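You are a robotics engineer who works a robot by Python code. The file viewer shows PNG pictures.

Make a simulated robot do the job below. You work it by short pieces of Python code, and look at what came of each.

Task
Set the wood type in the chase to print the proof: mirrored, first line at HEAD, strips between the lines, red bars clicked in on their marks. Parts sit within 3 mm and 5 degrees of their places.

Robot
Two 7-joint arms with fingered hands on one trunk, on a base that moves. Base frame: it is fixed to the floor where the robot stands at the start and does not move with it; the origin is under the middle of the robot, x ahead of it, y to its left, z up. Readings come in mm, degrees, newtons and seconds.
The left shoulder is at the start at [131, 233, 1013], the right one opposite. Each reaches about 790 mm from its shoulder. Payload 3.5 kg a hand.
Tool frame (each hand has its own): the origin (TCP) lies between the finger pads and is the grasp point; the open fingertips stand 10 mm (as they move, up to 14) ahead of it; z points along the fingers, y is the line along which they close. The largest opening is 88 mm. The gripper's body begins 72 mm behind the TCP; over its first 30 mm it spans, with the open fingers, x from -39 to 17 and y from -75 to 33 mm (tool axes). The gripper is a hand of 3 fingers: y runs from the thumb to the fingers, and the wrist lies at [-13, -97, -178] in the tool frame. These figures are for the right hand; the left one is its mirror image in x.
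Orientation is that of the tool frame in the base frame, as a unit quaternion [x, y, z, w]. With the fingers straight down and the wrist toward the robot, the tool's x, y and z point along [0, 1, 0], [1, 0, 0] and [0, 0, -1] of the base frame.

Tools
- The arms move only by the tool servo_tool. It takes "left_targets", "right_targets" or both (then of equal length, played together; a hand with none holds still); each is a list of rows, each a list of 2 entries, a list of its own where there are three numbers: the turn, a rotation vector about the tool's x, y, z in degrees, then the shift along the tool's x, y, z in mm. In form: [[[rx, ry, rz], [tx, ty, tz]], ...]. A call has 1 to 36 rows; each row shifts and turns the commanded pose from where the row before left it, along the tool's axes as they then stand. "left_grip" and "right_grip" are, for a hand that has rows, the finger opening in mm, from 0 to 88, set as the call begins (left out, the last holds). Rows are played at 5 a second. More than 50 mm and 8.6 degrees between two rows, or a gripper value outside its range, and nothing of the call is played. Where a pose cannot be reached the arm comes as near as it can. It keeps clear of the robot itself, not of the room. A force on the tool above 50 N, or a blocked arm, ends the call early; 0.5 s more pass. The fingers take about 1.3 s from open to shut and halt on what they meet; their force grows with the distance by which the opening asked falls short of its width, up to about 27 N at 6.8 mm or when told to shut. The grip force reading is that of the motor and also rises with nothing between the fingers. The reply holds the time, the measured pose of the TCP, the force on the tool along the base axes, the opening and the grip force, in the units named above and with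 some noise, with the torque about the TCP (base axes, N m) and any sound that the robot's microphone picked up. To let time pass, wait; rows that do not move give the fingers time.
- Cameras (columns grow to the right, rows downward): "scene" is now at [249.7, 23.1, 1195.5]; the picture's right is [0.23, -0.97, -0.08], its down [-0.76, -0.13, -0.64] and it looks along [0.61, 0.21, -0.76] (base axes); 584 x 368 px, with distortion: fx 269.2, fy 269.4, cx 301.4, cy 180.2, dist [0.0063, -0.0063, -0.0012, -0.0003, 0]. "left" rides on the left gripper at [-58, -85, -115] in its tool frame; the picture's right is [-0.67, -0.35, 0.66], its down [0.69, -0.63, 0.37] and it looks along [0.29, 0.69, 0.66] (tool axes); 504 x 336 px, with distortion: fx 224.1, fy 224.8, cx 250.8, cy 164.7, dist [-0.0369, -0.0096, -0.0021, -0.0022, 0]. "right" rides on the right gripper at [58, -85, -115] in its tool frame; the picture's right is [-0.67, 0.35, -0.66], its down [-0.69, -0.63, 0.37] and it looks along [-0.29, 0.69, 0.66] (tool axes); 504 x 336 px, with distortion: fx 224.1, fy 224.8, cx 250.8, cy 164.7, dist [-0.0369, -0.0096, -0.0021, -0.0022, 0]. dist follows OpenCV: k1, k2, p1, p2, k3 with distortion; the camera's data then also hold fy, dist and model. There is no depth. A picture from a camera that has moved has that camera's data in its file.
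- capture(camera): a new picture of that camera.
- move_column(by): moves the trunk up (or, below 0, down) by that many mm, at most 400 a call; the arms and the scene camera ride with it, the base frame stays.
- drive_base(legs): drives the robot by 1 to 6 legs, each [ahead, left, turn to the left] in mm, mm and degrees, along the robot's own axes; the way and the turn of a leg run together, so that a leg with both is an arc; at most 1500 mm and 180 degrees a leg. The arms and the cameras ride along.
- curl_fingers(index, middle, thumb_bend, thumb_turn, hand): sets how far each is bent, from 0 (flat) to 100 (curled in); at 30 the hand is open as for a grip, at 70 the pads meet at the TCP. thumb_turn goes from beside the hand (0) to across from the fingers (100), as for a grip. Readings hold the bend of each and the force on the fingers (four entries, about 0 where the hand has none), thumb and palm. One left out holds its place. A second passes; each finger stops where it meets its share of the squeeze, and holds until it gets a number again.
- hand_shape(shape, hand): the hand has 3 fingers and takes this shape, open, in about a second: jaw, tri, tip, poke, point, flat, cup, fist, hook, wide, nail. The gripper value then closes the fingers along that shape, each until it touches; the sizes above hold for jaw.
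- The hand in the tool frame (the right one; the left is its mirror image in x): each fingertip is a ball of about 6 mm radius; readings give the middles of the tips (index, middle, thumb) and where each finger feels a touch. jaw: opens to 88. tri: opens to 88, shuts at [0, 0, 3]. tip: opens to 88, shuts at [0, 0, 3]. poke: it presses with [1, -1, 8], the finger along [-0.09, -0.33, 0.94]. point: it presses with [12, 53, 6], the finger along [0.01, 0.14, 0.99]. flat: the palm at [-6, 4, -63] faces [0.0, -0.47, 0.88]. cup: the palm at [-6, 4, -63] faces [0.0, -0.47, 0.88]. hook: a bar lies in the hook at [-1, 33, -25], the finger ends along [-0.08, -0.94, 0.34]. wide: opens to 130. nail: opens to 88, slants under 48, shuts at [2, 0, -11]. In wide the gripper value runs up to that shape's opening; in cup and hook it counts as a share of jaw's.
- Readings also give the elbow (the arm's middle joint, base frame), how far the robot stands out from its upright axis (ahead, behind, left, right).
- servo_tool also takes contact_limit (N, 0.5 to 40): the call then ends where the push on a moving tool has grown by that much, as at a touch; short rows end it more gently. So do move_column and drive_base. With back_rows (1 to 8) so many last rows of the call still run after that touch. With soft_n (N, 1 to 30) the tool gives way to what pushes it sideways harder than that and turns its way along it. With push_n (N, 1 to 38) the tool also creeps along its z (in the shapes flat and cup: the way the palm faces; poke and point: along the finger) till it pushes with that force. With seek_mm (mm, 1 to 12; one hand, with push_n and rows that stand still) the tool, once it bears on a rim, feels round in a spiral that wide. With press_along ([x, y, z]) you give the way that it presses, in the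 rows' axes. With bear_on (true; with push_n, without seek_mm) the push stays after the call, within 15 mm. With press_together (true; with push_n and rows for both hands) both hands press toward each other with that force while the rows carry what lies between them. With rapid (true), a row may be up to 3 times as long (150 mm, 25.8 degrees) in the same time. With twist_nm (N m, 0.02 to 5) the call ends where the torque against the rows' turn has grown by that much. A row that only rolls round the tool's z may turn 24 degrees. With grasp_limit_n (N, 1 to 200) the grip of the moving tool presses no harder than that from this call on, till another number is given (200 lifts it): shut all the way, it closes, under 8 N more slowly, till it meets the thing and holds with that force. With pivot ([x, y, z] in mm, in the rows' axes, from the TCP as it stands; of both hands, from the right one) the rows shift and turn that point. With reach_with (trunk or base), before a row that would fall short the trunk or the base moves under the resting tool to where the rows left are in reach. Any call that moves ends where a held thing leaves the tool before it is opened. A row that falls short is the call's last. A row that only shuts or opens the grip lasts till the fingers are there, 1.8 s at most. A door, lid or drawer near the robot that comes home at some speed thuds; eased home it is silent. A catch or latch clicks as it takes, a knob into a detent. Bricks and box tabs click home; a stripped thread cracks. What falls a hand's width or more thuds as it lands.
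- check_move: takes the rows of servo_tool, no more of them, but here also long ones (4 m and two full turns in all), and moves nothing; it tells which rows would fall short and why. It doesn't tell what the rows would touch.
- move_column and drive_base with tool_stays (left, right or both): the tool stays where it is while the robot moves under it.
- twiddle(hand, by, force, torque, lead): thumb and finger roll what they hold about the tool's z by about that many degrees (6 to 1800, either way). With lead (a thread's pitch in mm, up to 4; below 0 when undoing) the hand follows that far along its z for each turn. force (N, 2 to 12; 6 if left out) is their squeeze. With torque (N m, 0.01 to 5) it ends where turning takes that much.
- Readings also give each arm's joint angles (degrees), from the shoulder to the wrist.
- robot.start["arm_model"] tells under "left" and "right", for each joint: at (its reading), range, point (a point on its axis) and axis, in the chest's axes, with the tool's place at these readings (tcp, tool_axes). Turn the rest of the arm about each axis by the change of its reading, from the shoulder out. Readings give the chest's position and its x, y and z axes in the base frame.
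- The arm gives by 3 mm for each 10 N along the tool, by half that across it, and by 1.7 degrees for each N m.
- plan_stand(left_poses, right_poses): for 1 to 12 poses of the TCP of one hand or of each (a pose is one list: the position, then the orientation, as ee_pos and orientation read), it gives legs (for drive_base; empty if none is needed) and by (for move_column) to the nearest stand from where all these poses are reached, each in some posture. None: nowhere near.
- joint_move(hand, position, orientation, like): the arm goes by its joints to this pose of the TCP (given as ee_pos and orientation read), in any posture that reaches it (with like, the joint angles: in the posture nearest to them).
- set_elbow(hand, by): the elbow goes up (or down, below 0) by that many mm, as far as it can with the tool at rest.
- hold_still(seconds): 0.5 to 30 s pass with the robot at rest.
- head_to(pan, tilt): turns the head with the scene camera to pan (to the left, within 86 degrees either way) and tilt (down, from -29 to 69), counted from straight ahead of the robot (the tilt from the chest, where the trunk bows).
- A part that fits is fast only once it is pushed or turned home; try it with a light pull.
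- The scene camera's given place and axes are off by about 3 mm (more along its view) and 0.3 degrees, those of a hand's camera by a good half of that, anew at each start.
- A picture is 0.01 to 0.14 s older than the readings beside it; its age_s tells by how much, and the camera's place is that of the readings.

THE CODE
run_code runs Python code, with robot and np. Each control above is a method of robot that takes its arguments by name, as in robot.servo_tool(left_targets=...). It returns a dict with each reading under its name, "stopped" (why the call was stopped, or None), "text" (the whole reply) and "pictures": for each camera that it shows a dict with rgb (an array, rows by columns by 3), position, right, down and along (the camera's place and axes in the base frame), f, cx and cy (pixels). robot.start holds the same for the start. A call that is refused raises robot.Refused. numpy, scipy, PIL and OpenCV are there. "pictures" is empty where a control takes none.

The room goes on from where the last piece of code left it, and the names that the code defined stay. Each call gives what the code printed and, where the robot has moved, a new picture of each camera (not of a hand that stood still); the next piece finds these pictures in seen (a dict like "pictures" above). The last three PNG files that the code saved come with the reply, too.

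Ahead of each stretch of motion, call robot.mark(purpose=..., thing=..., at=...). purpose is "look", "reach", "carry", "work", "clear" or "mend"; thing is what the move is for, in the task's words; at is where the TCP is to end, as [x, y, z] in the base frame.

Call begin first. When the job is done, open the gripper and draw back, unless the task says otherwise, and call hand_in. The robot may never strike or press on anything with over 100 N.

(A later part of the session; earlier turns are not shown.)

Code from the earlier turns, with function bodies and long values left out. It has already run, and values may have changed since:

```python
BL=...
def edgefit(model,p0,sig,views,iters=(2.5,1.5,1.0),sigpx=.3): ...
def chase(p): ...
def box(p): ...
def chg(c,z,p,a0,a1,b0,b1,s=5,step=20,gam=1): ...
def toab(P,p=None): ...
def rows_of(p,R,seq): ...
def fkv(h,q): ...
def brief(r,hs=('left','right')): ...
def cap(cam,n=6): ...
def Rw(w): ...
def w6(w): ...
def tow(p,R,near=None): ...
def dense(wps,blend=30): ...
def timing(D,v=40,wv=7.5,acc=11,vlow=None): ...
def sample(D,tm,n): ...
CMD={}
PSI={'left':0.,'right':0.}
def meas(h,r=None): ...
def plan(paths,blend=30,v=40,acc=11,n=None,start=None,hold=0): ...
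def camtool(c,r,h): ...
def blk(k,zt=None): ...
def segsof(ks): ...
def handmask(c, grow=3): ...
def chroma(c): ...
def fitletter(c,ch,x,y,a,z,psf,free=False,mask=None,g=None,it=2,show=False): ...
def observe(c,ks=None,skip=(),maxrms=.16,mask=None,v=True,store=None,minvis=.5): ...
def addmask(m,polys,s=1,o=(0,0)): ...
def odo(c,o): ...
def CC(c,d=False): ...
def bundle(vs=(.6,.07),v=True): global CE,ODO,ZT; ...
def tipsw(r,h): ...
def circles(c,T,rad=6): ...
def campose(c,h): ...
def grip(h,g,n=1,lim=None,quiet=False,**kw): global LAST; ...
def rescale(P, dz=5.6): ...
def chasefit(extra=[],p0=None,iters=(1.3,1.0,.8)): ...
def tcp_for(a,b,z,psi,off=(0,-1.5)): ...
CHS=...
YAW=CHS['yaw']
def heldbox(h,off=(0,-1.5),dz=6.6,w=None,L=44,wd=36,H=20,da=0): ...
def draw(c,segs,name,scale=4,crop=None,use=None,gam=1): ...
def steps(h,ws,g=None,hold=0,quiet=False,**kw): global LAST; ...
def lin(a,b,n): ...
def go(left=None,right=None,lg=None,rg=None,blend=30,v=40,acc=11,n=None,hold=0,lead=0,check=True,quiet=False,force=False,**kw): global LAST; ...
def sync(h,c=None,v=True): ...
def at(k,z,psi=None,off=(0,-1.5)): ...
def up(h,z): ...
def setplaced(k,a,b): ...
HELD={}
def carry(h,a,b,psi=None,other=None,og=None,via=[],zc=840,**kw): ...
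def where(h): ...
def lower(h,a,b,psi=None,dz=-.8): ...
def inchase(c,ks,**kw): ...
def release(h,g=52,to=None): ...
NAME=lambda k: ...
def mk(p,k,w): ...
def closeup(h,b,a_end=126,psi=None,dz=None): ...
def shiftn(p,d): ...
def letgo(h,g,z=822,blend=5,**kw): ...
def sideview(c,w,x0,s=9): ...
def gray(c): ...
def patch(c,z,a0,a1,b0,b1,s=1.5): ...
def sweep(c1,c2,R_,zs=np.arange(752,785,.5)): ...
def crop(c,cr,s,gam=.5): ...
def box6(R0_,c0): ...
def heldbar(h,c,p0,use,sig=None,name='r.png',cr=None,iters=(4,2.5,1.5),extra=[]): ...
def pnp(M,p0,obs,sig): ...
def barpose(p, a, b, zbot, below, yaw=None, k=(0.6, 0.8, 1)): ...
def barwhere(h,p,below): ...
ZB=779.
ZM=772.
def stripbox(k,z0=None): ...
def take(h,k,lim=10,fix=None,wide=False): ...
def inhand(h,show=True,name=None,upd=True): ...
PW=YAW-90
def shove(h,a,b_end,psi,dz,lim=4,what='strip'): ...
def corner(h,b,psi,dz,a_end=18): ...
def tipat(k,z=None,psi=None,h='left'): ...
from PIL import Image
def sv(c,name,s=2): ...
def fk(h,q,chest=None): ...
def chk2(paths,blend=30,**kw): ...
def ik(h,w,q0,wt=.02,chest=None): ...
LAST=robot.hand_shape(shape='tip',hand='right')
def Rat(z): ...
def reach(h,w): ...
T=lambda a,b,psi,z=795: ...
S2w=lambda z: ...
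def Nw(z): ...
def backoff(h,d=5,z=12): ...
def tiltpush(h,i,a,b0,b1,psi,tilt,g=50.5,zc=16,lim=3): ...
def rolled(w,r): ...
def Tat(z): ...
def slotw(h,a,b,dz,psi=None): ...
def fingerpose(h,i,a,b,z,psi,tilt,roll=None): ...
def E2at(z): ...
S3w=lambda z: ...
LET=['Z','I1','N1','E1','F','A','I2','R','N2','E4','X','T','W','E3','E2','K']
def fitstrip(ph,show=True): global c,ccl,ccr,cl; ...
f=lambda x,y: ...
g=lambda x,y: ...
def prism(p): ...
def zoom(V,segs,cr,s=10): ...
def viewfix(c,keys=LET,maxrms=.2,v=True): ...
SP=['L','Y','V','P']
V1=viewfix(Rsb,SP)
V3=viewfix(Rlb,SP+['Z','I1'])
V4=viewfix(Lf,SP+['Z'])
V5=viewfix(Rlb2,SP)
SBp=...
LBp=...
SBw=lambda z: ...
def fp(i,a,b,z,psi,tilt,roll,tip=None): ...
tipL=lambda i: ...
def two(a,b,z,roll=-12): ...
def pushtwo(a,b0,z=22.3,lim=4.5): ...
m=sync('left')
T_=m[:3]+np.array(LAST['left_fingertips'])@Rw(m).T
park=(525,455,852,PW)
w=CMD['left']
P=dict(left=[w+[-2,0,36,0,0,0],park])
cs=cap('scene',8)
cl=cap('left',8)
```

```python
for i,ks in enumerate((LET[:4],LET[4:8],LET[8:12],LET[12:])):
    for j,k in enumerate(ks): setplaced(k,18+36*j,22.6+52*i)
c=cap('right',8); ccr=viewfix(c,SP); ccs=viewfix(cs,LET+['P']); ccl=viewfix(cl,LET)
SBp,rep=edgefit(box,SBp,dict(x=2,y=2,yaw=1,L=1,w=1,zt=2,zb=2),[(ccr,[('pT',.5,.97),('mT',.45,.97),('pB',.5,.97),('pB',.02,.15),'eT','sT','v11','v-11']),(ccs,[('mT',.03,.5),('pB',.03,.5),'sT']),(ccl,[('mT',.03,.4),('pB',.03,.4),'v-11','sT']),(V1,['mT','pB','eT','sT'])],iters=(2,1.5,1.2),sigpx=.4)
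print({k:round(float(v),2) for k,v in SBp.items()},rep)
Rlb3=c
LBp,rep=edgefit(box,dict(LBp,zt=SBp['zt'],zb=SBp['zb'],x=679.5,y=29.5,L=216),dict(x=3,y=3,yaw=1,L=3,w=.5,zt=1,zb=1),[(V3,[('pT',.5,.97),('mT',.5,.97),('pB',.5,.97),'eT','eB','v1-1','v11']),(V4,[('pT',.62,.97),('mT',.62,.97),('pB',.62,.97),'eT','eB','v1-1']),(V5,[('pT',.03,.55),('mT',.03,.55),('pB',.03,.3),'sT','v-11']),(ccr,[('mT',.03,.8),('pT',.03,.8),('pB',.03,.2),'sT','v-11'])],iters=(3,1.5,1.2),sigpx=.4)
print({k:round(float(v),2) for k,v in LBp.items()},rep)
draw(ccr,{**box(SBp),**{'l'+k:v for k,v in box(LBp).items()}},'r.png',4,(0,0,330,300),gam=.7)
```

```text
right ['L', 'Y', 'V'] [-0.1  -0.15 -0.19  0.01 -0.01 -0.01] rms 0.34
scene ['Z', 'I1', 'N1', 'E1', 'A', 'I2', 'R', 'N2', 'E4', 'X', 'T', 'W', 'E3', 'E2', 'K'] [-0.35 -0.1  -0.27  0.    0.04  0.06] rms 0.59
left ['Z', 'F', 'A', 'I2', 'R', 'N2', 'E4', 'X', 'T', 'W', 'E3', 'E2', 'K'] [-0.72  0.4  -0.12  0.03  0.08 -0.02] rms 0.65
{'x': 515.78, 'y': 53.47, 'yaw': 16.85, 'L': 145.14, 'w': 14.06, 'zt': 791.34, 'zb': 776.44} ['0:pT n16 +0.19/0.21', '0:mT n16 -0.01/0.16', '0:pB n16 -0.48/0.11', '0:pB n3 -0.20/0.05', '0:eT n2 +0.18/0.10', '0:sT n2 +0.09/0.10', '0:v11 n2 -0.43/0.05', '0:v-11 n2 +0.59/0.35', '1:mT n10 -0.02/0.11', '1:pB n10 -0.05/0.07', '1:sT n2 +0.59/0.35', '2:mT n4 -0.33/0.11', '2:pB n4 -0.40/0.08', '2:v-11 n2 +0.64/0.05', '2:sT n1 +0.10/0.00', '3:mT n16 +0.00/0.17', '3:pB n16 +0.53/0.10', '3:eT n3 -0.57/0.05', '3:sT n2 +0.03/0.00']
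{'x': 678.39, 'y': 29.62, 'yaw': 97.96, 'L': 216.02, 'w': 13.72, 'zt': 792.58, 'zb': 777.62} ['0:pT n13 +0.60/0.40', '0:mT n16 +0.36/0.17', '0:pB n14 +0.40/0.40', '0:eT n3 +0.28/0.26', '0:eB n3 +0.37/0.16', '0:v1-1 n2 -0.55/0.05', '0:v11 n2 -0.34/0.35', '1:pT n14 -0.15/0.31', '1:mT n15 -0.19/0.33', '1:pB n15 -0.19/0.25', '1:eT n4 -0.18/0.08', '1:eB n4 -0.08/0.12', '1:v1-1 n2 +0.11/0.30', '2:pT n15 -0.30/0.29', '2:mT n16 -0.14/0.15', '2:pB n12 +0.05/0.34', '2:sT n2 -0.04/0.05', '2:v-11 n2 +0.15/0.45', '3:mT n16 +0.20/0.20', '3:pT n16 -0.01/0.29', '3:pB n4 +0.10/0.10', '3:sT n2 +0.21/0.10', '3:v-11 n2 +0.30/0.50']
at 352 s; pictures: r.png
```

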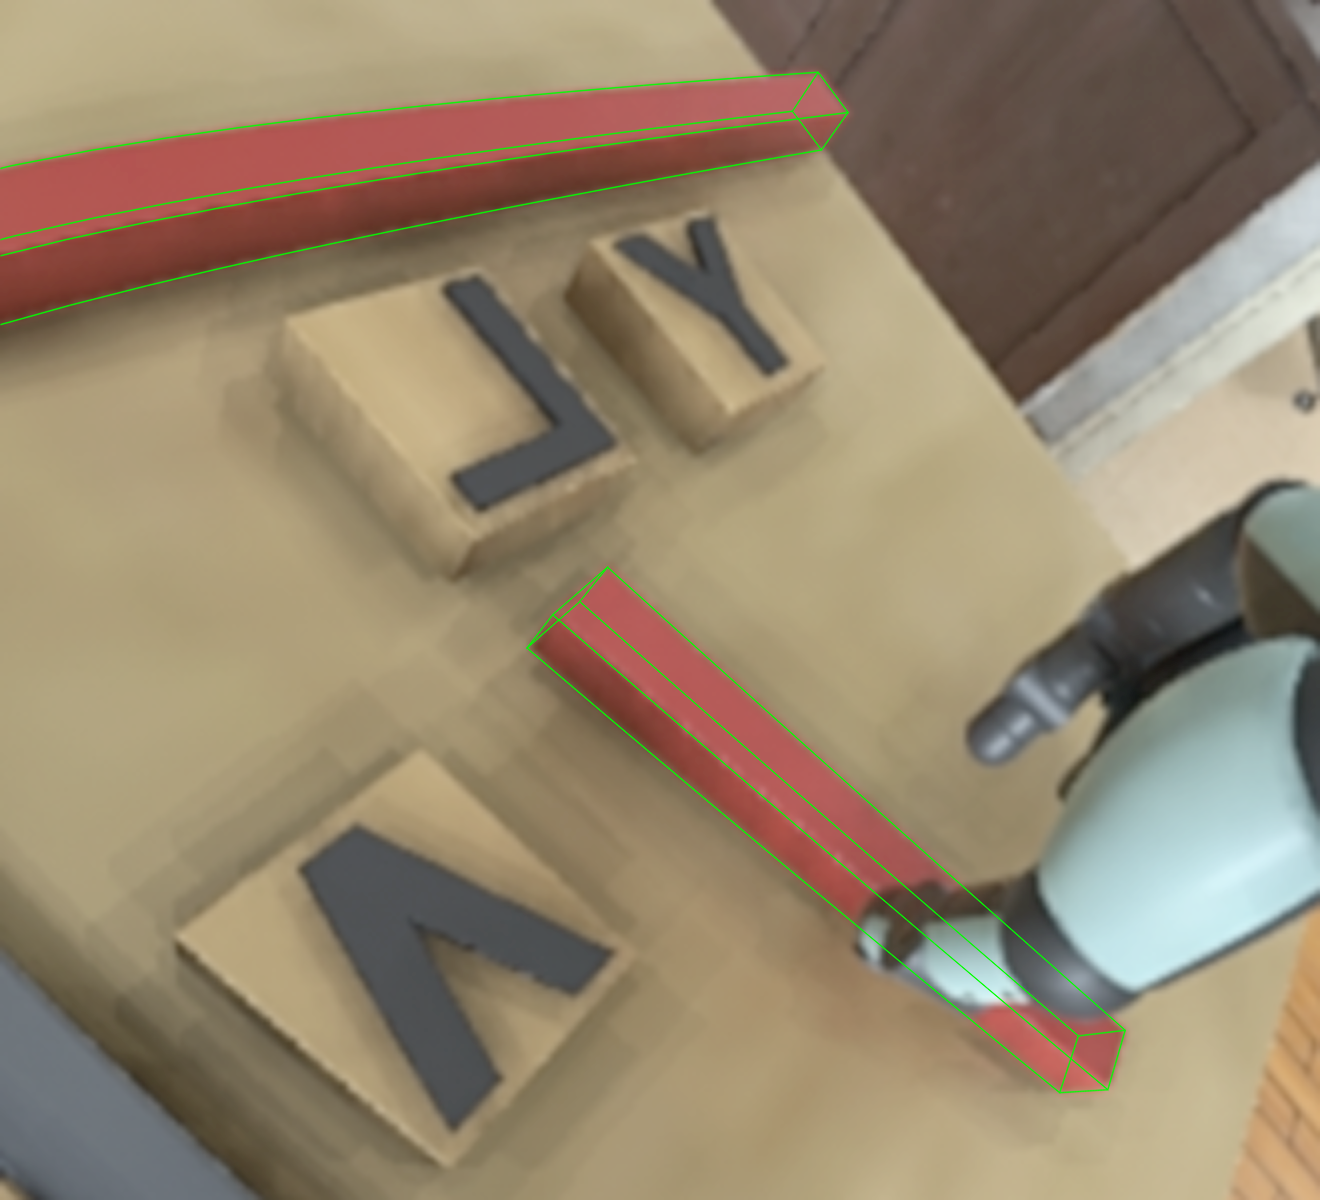

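```python
BL['SB']=[SBp['x'],SBp['y'],SBp['yaw']-90]
t=SBw(791); mk('reach','SB',t)
go(right=[t],v=11,acc=4,check=False); m=sync('right'); print('err',(np.array(t[:3])-m[:3]).round(2))
c=cap('right',6); ccr=viewfix(c,SP); Pc,Rc=campose(c,'right'); Pc=Pc+ccr['position']-CC(c)['position']
p,rep=edgefit(box,SBp,dict(x=2,y=2,yaw=.5,L=.05,w=.05,zt=.1,zb=.1),[(ccr,[('mT',.62,.97),('pB',.58,.97),('pB',.02,.12),'eT','sT','v11','v-11'])],iters=(2.5,1.5,1.2),sigpx=.5)
print({k:round(float(v),2) for k,v in p.items()},rep,'bar in tool',(np.array([p['x']-Pc[0],p['y']-Pc[1],0])@Rc).round(2),Pc.round(1))
draw(ccr,{**box(p),**circles(ccr,Pc+np.array(LAST['right_fingertips'])[[0,2]]@Rc.T)},'r.png',5,(110,100,330,300),gam=.7)
```

```text
t 353.6 stopped: None
  right [516.2  51.5 790.9] psi -73.20 tilt [-0.23 -0.03] F [0.1, 0.2, -0.7] gap 29.5 gf 0.1 ff [0.1, 0.0, 0.0, 0.0, 0.0, 0.0] tips [[0.2, 22.1, 3.8], [-6.2, -2.4, -40.2], [0.0, -22.4, 2.9]] q [129.1, 39.1, -104.4, 117.6, -124.7, 119.3, -47.8]
   rows 5
sync right [516.31  52.06 790.74 -73.27  -0.21  -0.06] cam-ee [ 0.22  1.11 -0.32] meas-cmd [ 0.3  -0.65 -0.26 -0.12 -0.21 -0.06]
err [-0.3   0.65  0.26]
right ['L', 'Y', 'V'] [ 0.37 -0.23  0.65 -0.01  0.01 -0.  ] rms 0.47
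{'x': 515.63, 'y': 53.21, 'yaw': 16.9, 'L': 145.14, 'w': 14.05, 'zt': 791.33, 'zb': 776.46} ['0:mT n15 +0.09/0.13', '0:pB n16 -0.03/0.14', '0:pB n3 +0.14/0.22', '0:eT n3 -0.28/0.29', '0:sT n2 +0.36/0.05', '0:v11 n2 -0.03/0.00', '0:v-11 n2 +0.25/0.30'] bar in tool [-0.31 -1.53 -0.01] [516.4  51.8 790.5]
at 354 s; pictures: scene, right, r.png
```

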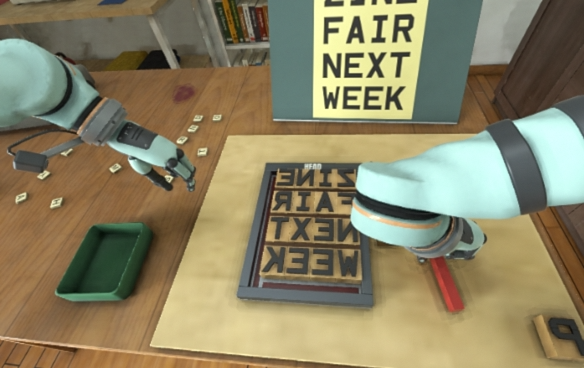

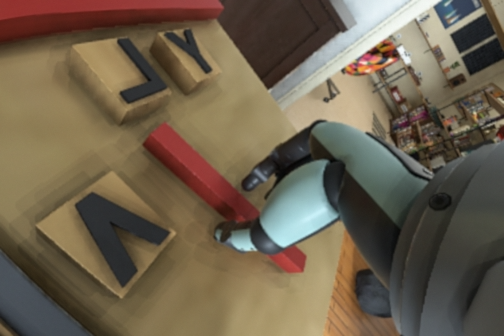

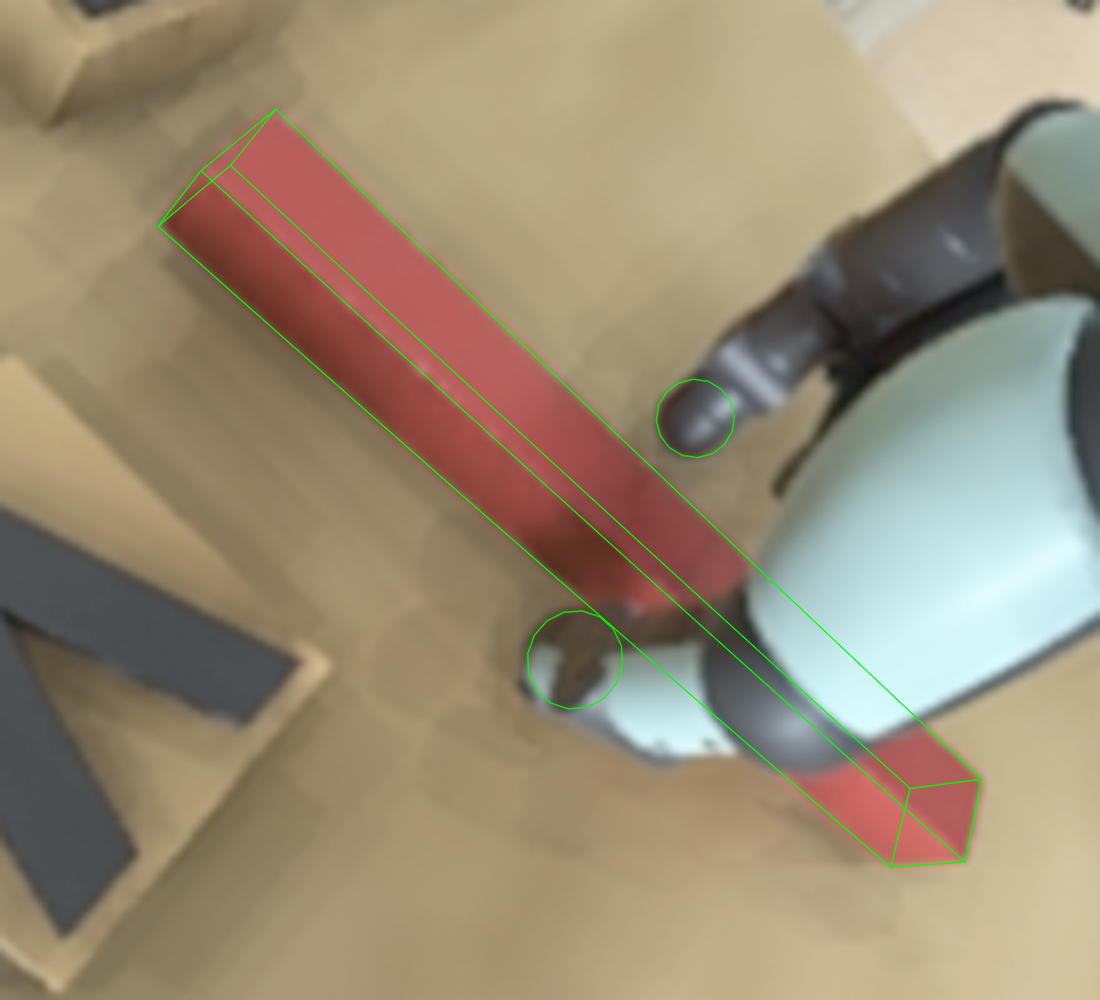

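```python
r=grip('right',0,lim=12); m=sync('right')
assert 7<r['right_finger_gap']<15 and min(np.array(r['right_finger forces'])[[0,4]])>3
HELD['right']=dict(k='SB',off=(0,-1),hz=m[2]-ZM)
t=slotw('right',73.5,209,30,YAW-1.5); mk('carry','SB',slotw('right',72.5,209,13,YAW))
P=dict(right=[up('right',842),(t[0],t[1],842,t[3]),t]); print(chk2(P,blend=22,acc=8))
go(**P,blend=22,acc=8); sync('right')
c=cap('right',8); cl=cap('left',8); ccr=viewfix(c); ccl=viewfix(cl)
Pc,Rc=campose(c,'right'); Pc=Pc+ccr['position']-CC(c)['position']; M=box6(Rc,Pc)
ph=dict(x=-.3,y=-1,z=6.6,rx=0,ry=0,rz=0,L=145,w=14,h=15)
draw(ccr,M(ph),'r.png',5,(110,100,330,300),gam=.7); draw(ccl,M(ph),'l.png',10,(255,0,355,80),gam=.7)
```

```text
t 355.3 stopped: None
  right [516.1  52.  790.6] psi -73.20 tilt [-0.23 -0.03] F [-0.3, -0.2, 0.4] gap 8.8 gf 12.0 ff [11.7, 0.0, 0.0, 0.0, 11.5, 0.0] tips [[1.2, 8.7, 4.5], [-6.9, -3.5, -45.3], [0.9, -11.9, 2.0]] q [129.1, 39.0, -104.4, 117.5, -124.7, 119.3, -47.7]
  >> left_mean force: [-0.01, -0.08, 0.19]
  >> right_mean force: [-0.04, -0.03, 0.08]
  >> right_touch: [[2.0, 6.4, 2.9], -, [1.4, -7.4, 2.9]]
sync right [516.22  52.55 790.44 -73.29  -0.23  -0.04] cam-ee [ 0.23  1.1  -0.31] meas-cmd [-0.09  0.5  -0.3  -0.03 -0.02  0.02]
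(16, ['every row is in reach'])
t 358.9 stopped: None
  right [437.3 225.8 827.9] psi 7.22 tilt [0.14 0.33] F [-0.3, 0.5, -1.3] gap 9.2 gf 12.1 ff [11.6, 0.0, 0.1, 0.1, 11.5, 0.1] tips [[3.6, 8.9, 4.0], [-7.1, -1.7, -49.5], [0.9, -11.9, 2.0]] q [138.7, 23.7, -95.7, 126.6, -137.3, 93.8, -77.8]
  >> right_touch: [[2.4, 6.3, 2.7], -, [1.8, -7.8, 2.4]]
   rows 16
sync right [437.72 226.14 828.22   7.12   0.16   0.22] cam-ee [0.84 0.69 0.64] meas-cmd [-0.94 -1.33  0.78  0.17  0.16  0.22]
right ['I1', 'N1', 'E1', 'A', 'I2', 'R', 'X', 'T'] [-0.45  0.11  0.09 -0.09  0.07  0.11] rms 0.71
left ['Z', 'F', 'A', 'I2', 'R', 'N2', 'E4', 'X', 'T', 'W', 'E3', 'E2', 'K'] [-0.57  0.19  0.62  0.04  0.03 -0.04] rms 0.74
at 359 s; pictures: scene, right, r.png, l.png
```

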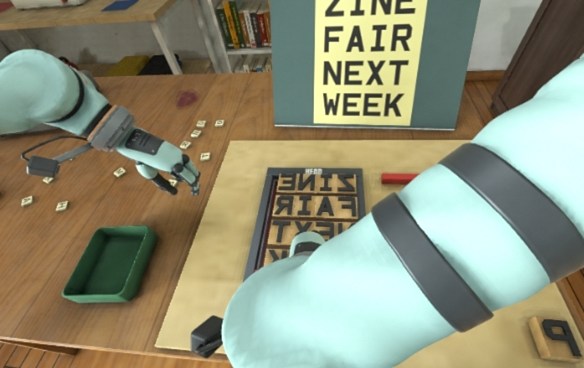

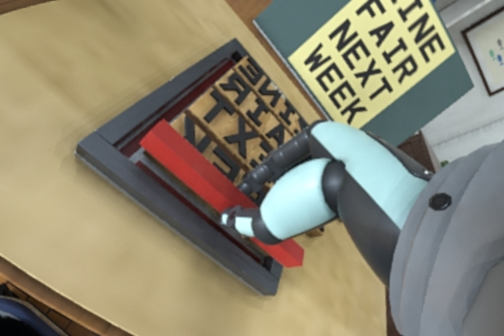

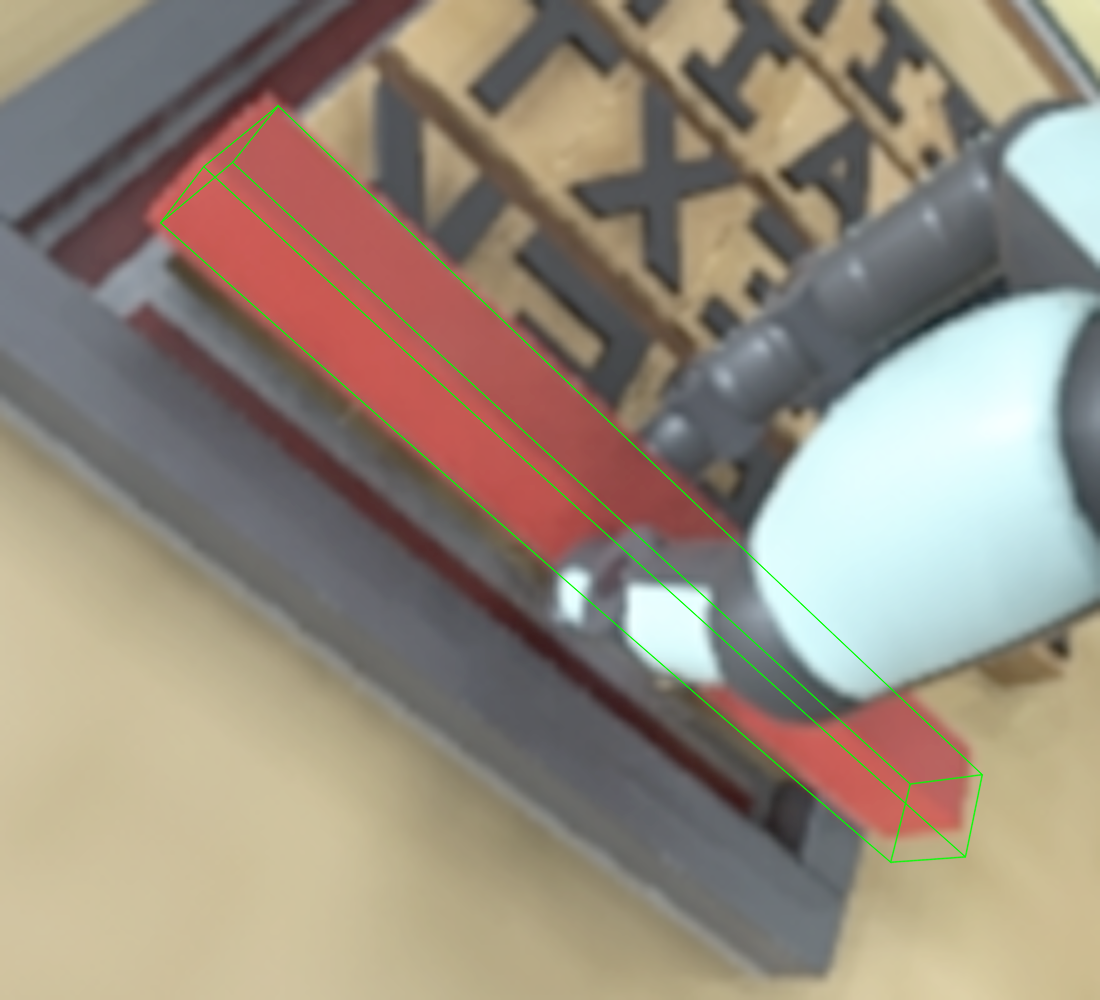

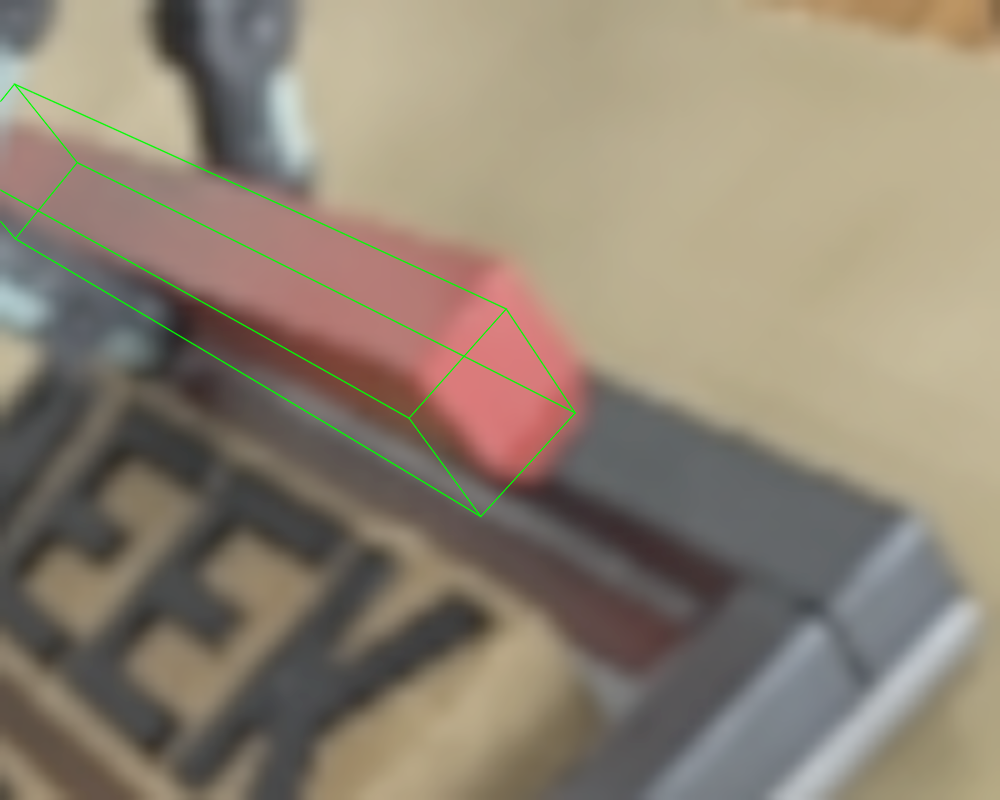

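```python
f=lambda x,y:(110+(x+.5)/5-.5,100+(y+.5)/5-.5); g=lambda x,y:(255+(x+.5)/10-.5,(y+.5)/10-.5)
obs=[(ccr,'L+-',1,f(270,92)),(ccr,'L-+',1,f(147,215)),(ccr,'L+-',0,f(970,748)),(ccr,'L--',0,f(962,828)),(ccr,'L-+',0,f(885,838)),(ccl,'L+-',1,g(417,372)),(ccl,'L--',1,g(507,258)),(ccl,'L-+',1,g(588,368)),(ccl,'L++',1,g(492,478))]
ph=pnp(M,ph,obs,dict(L=.3,w=.1,h=.5)); print({k:round(float(v),2) for k,v in ph.items()})
UB=[('L-+',.6,.95),('L+-',.6,.95),('L-+',.03,.18),('L+-',.02,.1),('L--',.6,.95),'W+-','W--','H--','H+-']; UL=['W+-','H++','H+-',('L--',.68,.97),('L+-',.62,.97)]
ph,rep=edgefit(M,ph,dict(L=.3,w=.1,h=.5,rx=5,y=1,z=3),[(ccr,UB),(ccl,UL)],iters=(1.5,1.2),sigpx=.5); M(ph)
print({k:round(float(v),2) for k,v in ph.items()},rep)
print('ends a,b,z',[np.r_[toab(P),P[2]-ZB].round(1).tolist() for P in(M.o-M.R[:,0]*72,M.o+M.R[:,0]*72)],(tow(M.o,M.R,near=8)[3:]-[YAW,0,0]).round(1))
seg={**M(ph),**{k:v for k,v in chase(CHS).items() if k in('ifT','irT','ilT','ofT','m2a','m2b')}}
draw(ccr,seg,'r.png',5,(70,100,330,300),gam=.7); draw(ccl,seg,'l.png',10,(255,0,355,80),gam=.7)
```

```text
{'x': 1.05, 'y': -0.48, 'z': 5.42, 'rx': 2.04, 'ry': 2.07, 'rz': -2.64, 'L': 145.01, 'w': 14.0, 'h': 15.14}
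{'x': 1.21, 'y': -0.76, 'z': 5.85, 'rx': 4.72, 'ry': 2.14, 'rz': -2.66, 'L': 144.99, 'w': 13.94, 'h': 16.22} ['0:L-+ n15 +0.02/0.14', '0:L+- n15 -0.21/0.52', '0:L-+ n4 +0.17/0.15', '0:L+- n2 +0.25/0.10', '0:L-- n16 -0.04/0.17', '0:W+- n2 -0.03/0.04', '0:W-- n2 -0.05/0.05', '0:H-- n2 -0.13/0.29', '0:H+- n2 +0.03/0.07', '1:W+- n2 +0.28/0.25', '1:H++ n2 +0.12/0.10', '1:H+- n2 -0.11/0.15', '1:L-- n3 -0.17/0.13', '1:L+- n4 +0.32/0.08']
ends a,b,z [[2.1, 208.0, 40.2], [145.9, 211.1, 46.4]] [1.3 4.8 2.5]
at 359 s; pictures: r.png, l.png
```

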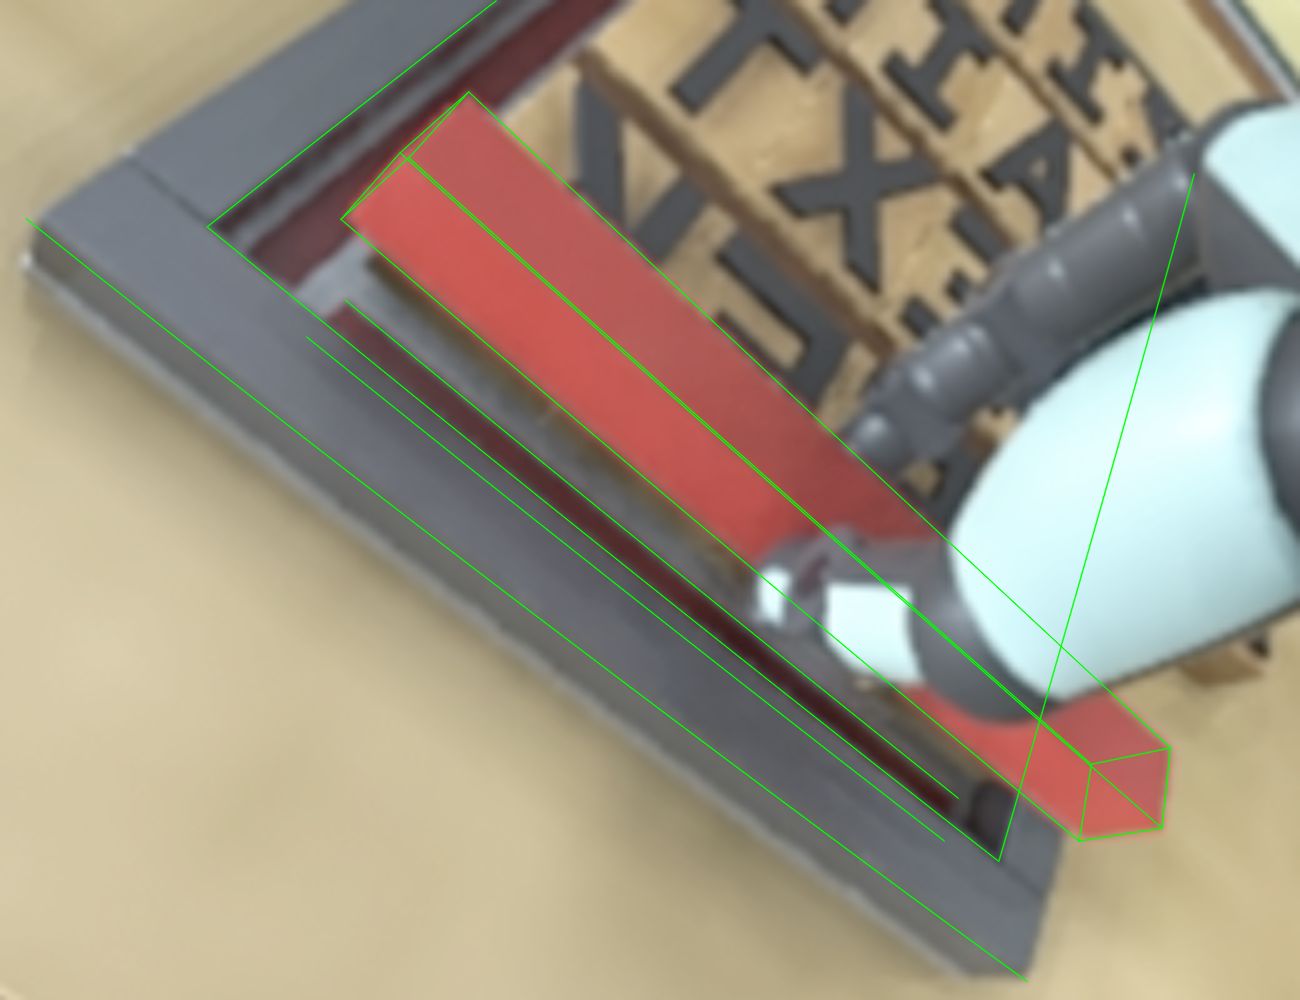

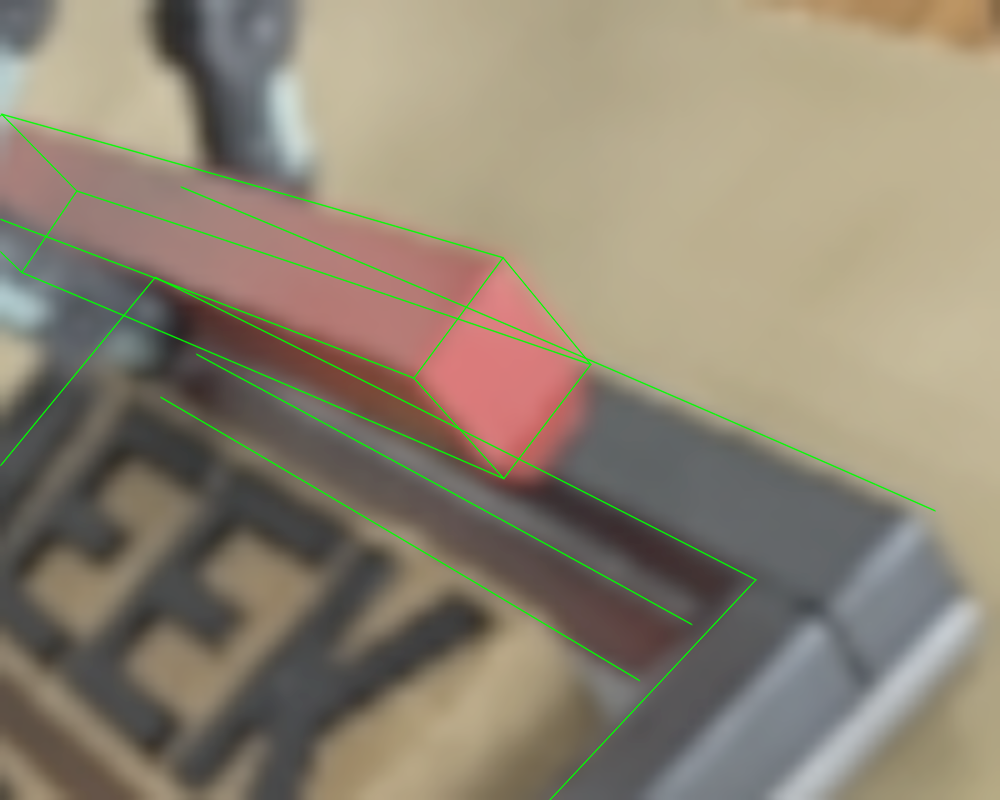

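```python
m=CMD['right']; m[:3]=(m[:3]+Pc)/2; ph['rx']=3.8
A=barpose(ph,73,208.8,ZB+25,12,k=(1,1,1)); B=barpose(ph,73,208.5,ZB+15.3,12,k=(1,1,1)); print(A.round(1),B.round(1),'index z',(B[:3]+Rw(B)@np.array(LAST['right_fingertips'][0]))[2]-ZB)
r=go(right=[A,B],blend=2,v=8,acc=3,check=False,contact_limit=2); sync('right')
def fitbar(ph,UB,UL,crR=(70,100,330,300),crL=(255,0,355,80),refit=True):
    global c,cl,ccr,ccl,Pc,Rc
    c=cap('right',8); cl=cap('left',8); ccr=viewfix(c); ccl=viewfix(cl)
    Pc,Rc=campose(c,'right'); Pc=Pc+ccr['position']-CC(c)['position']; M=box6(Rc,Pc)
    if refit: ph,rep=edgefit(M,ph,dict(L=.05,w=.05,h=.05,rx=1.5,y=1,z=1,x=1,ry=1,rz=1),[(ccr,UB),(ccl,UL)],iters=(2,1.5,1.2),sigpx=.5); print({k:round(float(v),2) for k,v in ph.items()},rep)
    M(ph); L=ph['L']/2-.5
    print('ends a,b,z',[np.r_[toab(P),P[2]-ZB].round(1).tolist() for P in(M.o-M.R[:,0]*L,M.o+M.R[:,0]*L)],(tow(M.o,M.R,near=PSI['right'])[3:]-[YAW,0,0]).round(1),'tips z',((Pc+np.array(LAST['right_fingertips'])@Rc.T)[[0,2],2]-ZB).round(1))
    seg={**M(ph),**{k:v for k,v in chase(CHS).items() if k in('ifT','irT','ilT','ihT')}}
    draw(ccr,seg,'r.png',5,crR,gam=.7); draw(ccl,seg,'l.png',int(1000/(crL[2]-crL[0])),crL,gam=.7); return ph,M
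ph,M=fitbar(ph,UB,UL)
```

```text
[438.4 225.9 821.9   5.8  -3.8  -2.1] [438.7 226.  812.2   5.8  -3.8  -2.1] index z 29.709311432856225
t 360.2 stopped: None
  right [438.2 226.4 812.1] psi 6.32 tilt [-4.2  -1.94] F [-0.8, 0.1, -1.0] gap 9.2 gf 12.3 ff [11.7, 0.0, 0.1, 0.1, 12.1, 0.0] tips [[0.6, 8.9, 3.1], [-7.1, -1.7, -49.5], [1.2, -13.0, 2.5]] q [140.4, 18.6, -99.1, 126.1, -141.1, 96.9, -74.1]
  >> right_touch: [[0.8, 5.9, 3.2], -, [1.9, -8.0, 1.9]]
   rows 4
sync right [438.92 226.68 811.62   6.19  -4.15  -1.92] cam-ee [ 1.44  0.57 -0.95] meas-cmd [ 0.23  0.71 -0.61  0.4  -0.3   0.13]
right ['Z', 'I1', 'N1', 'E1', 'A', 'I2', 'R', 'X', 'T'] [ 0.38 -0.23 -0.44 -0.13  0.23  0.07] rms 0.69
left ['Z', 'F', 'A', 'I2', 'R', 'N2', 'E4', 'X', 'T', 'E3', 'E2', 'K'] [-0.64  0.24  1.07  0.04  0.03 -0.01] rms 0.93
{'x': 0.4, 'y': -0.51, 'z': 4.09, 'rx': 5.47, 'ry': 1.18, 'rz': -2.35, 'L': 144.99, 'w': 13.93, 'h': 16.23} ['0:L-+ n10 +0.12/0.60', '0:L+- n1 -0.17/0.00', '0:L+- n1 +0.06/0.00', '0:L-- n4 -0.23/0.17', '0:W+- n2 -0.33/0.12', '0:W-- n1 +0.12/0.00', '0:H+- n2 -0.54/0.55', '1:W+- n1 +0.04/0.00', '1:H++ n1 -0.23/0.00', '1:H+- n1 -0.26/0.00', '1:L-- n4 +0.06/0.40', '1:L+- n3 +0.32/0.31']
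ends a,b,z [[1.2, 207.3, 29.6], [145.1, 207.4, 27.6]] [ 0.   1.4 -0.8] tips z [30.3 29.3]
at 360 s; pictures: scene, right, r.png, l.png
```

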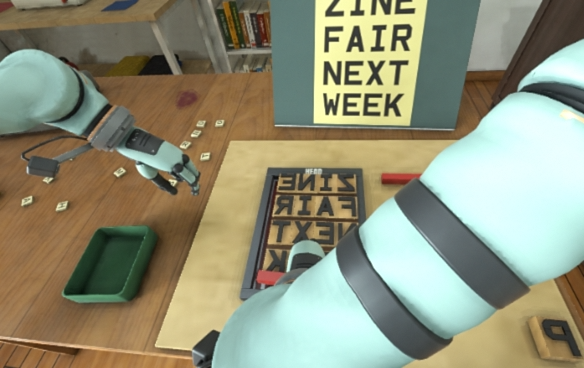

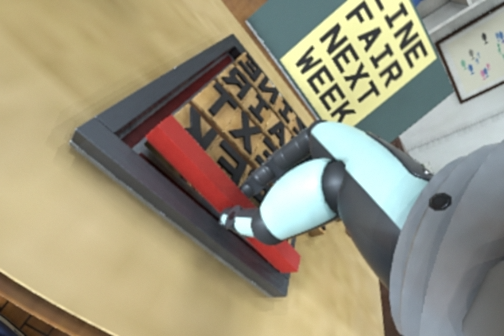

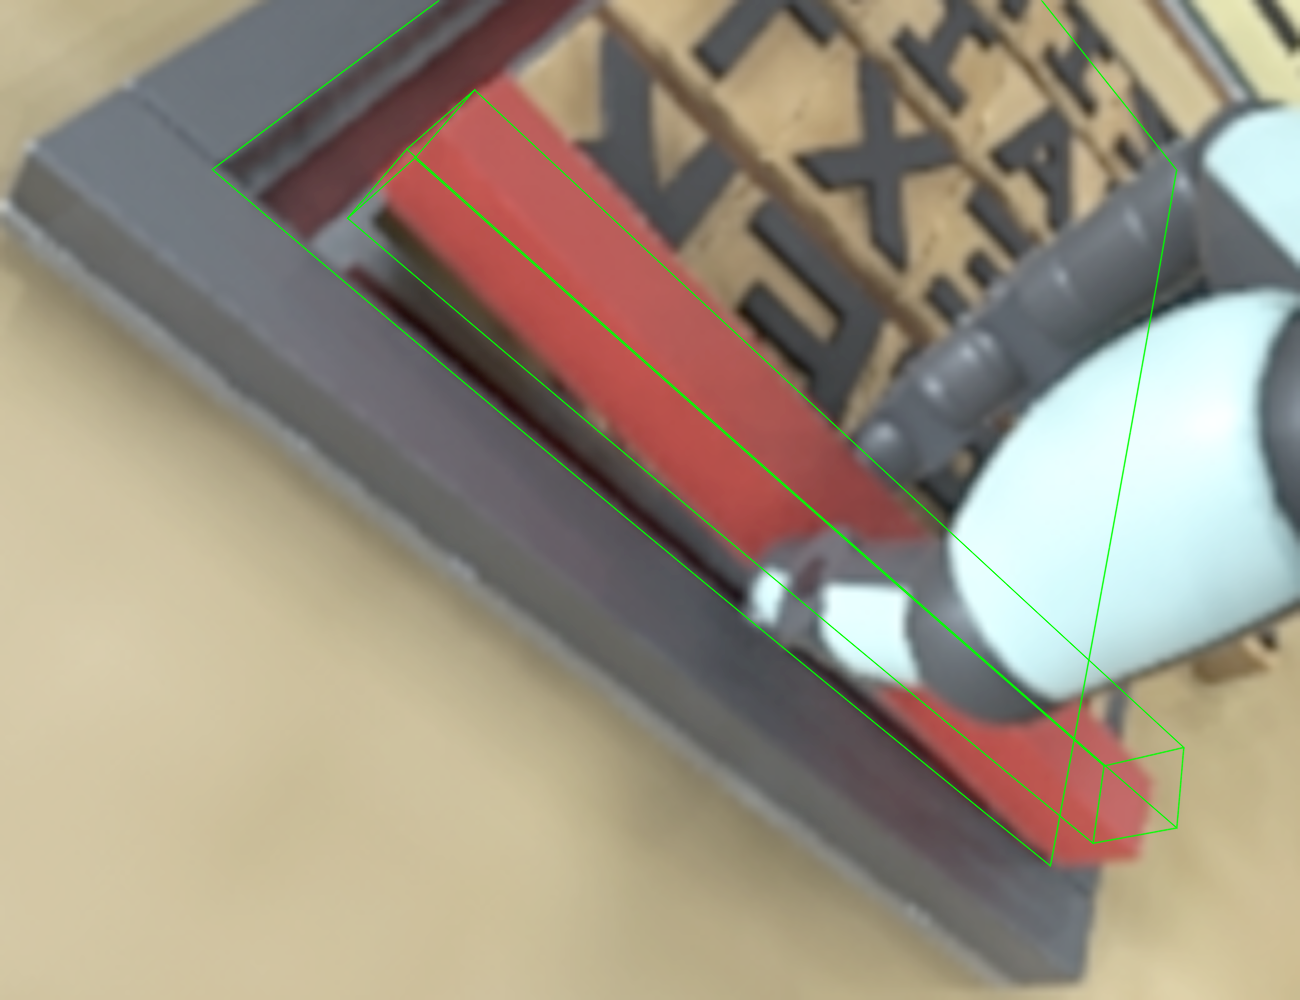

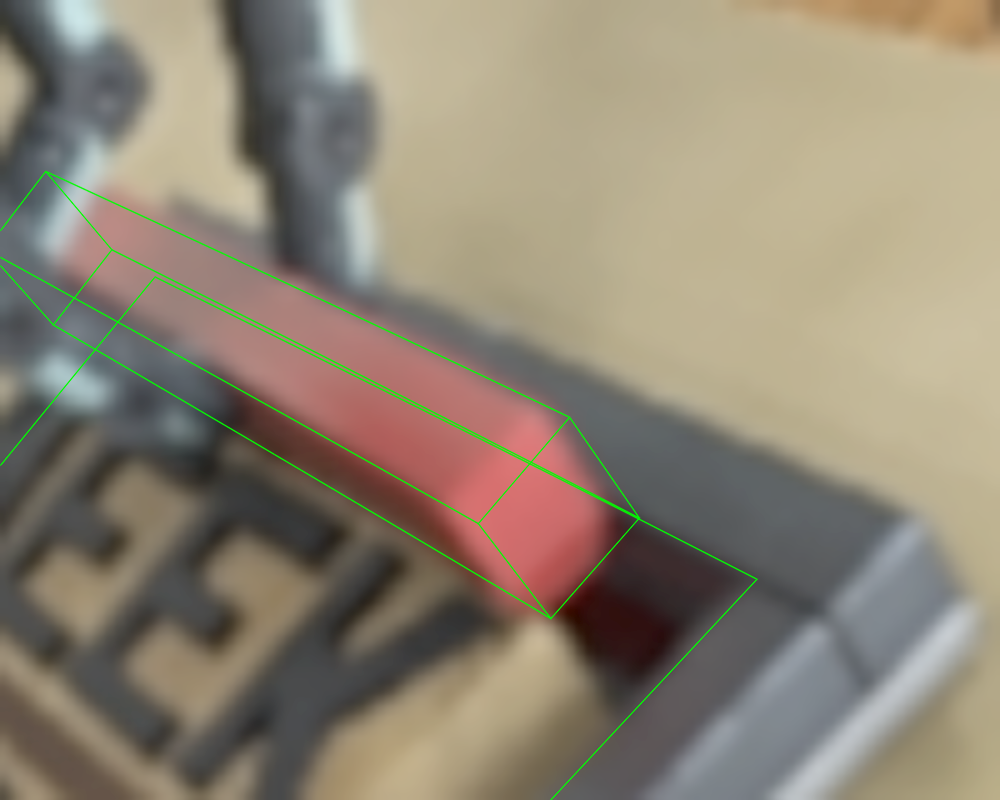

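```python
f=lambda x,y:(70+(x+.5)/5-.5,100+(y+.5)/5-.5)
obs=[(ccr,'L+-',1,f(503,68)),(ccr,'L-+',1,f(378,190)),(ccr,'L+-',0,f(1152,780)),(ccr,'L--',0,f(1140,858)),(ccr,'L-+',0,f(1058,868)),(ccl,'L+-',1,g(440,515)),(ccl,'L--',1,g(533,405)),(ccl,'L-+',1,g(608,505)),(ccl,'L++',1,g(515,615))]
ph=pnp(M,ph,obs,dict(L=.05,w=.05,h=.05)); print({k:round(float(v),2) for k,v in ph.items()})
ph,M=fitbar(ph,UB,UL)
```

```text
{'x': 0.13, 'y': -1.38, 'z': 5.07, 'rx': 5.28, 'ry': 5.07, 'rz': 0.33, 'L': 144.99, 'w': 13.93, 'h': 16.22}
right ['Z', 'I1', 'N1', 'E1', 'A', 'I2', 'R', 'X', 'T'] [ 0.37 -0.24 -0.44 -0.14  0.23  0.07] rms 0.69
left ['Z', 'F', 'A', 'I2', 'R', 'N2', 'E4', 'X', 'T', 'E3', 'E2', 'K'] [-0.64  0.24  1.07  0.04  0.03 -0.01] rms 0.93
{'x': 0.42, 'y': -1.4, 'z': 5.12, 'rx': 2.89, 'ry': 5.18, 'rz': 0.33, 'L': 144.99, 'w': 13.94, 'h': 16.23} ['0:L-+ n14 -0.02/0.33', '0:L+- n12 -0.17/0.49', '0:L-+ n4 +0.34/0.35', '0:L+- n2 -0.26/0.45', '0:L-- n15 +0.08/0.71', '0:W+- n2 +0.03/0.00', '0:W-- n2 +0.25/0.15', '0:H-- n2 -0.01/0.30', '0:H+- n2 +0.07/0.10', '1:W+- n2 +0.01/0.30', '1:H++ n2 -0.41/0.20', '1:H+- n2 -0.11/0.20', '1:L-- n3 +0.10/0.08', '1:L+- n4 +0.14/0.11']
ends a,b,z [[1.4, 211.2, 23.4], [145.0, 205.2, 31.7]] [-2.5 -1.3  3.3] tips z [30.3 29.3]
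at 360 s; pictures: r.png, l.png
```

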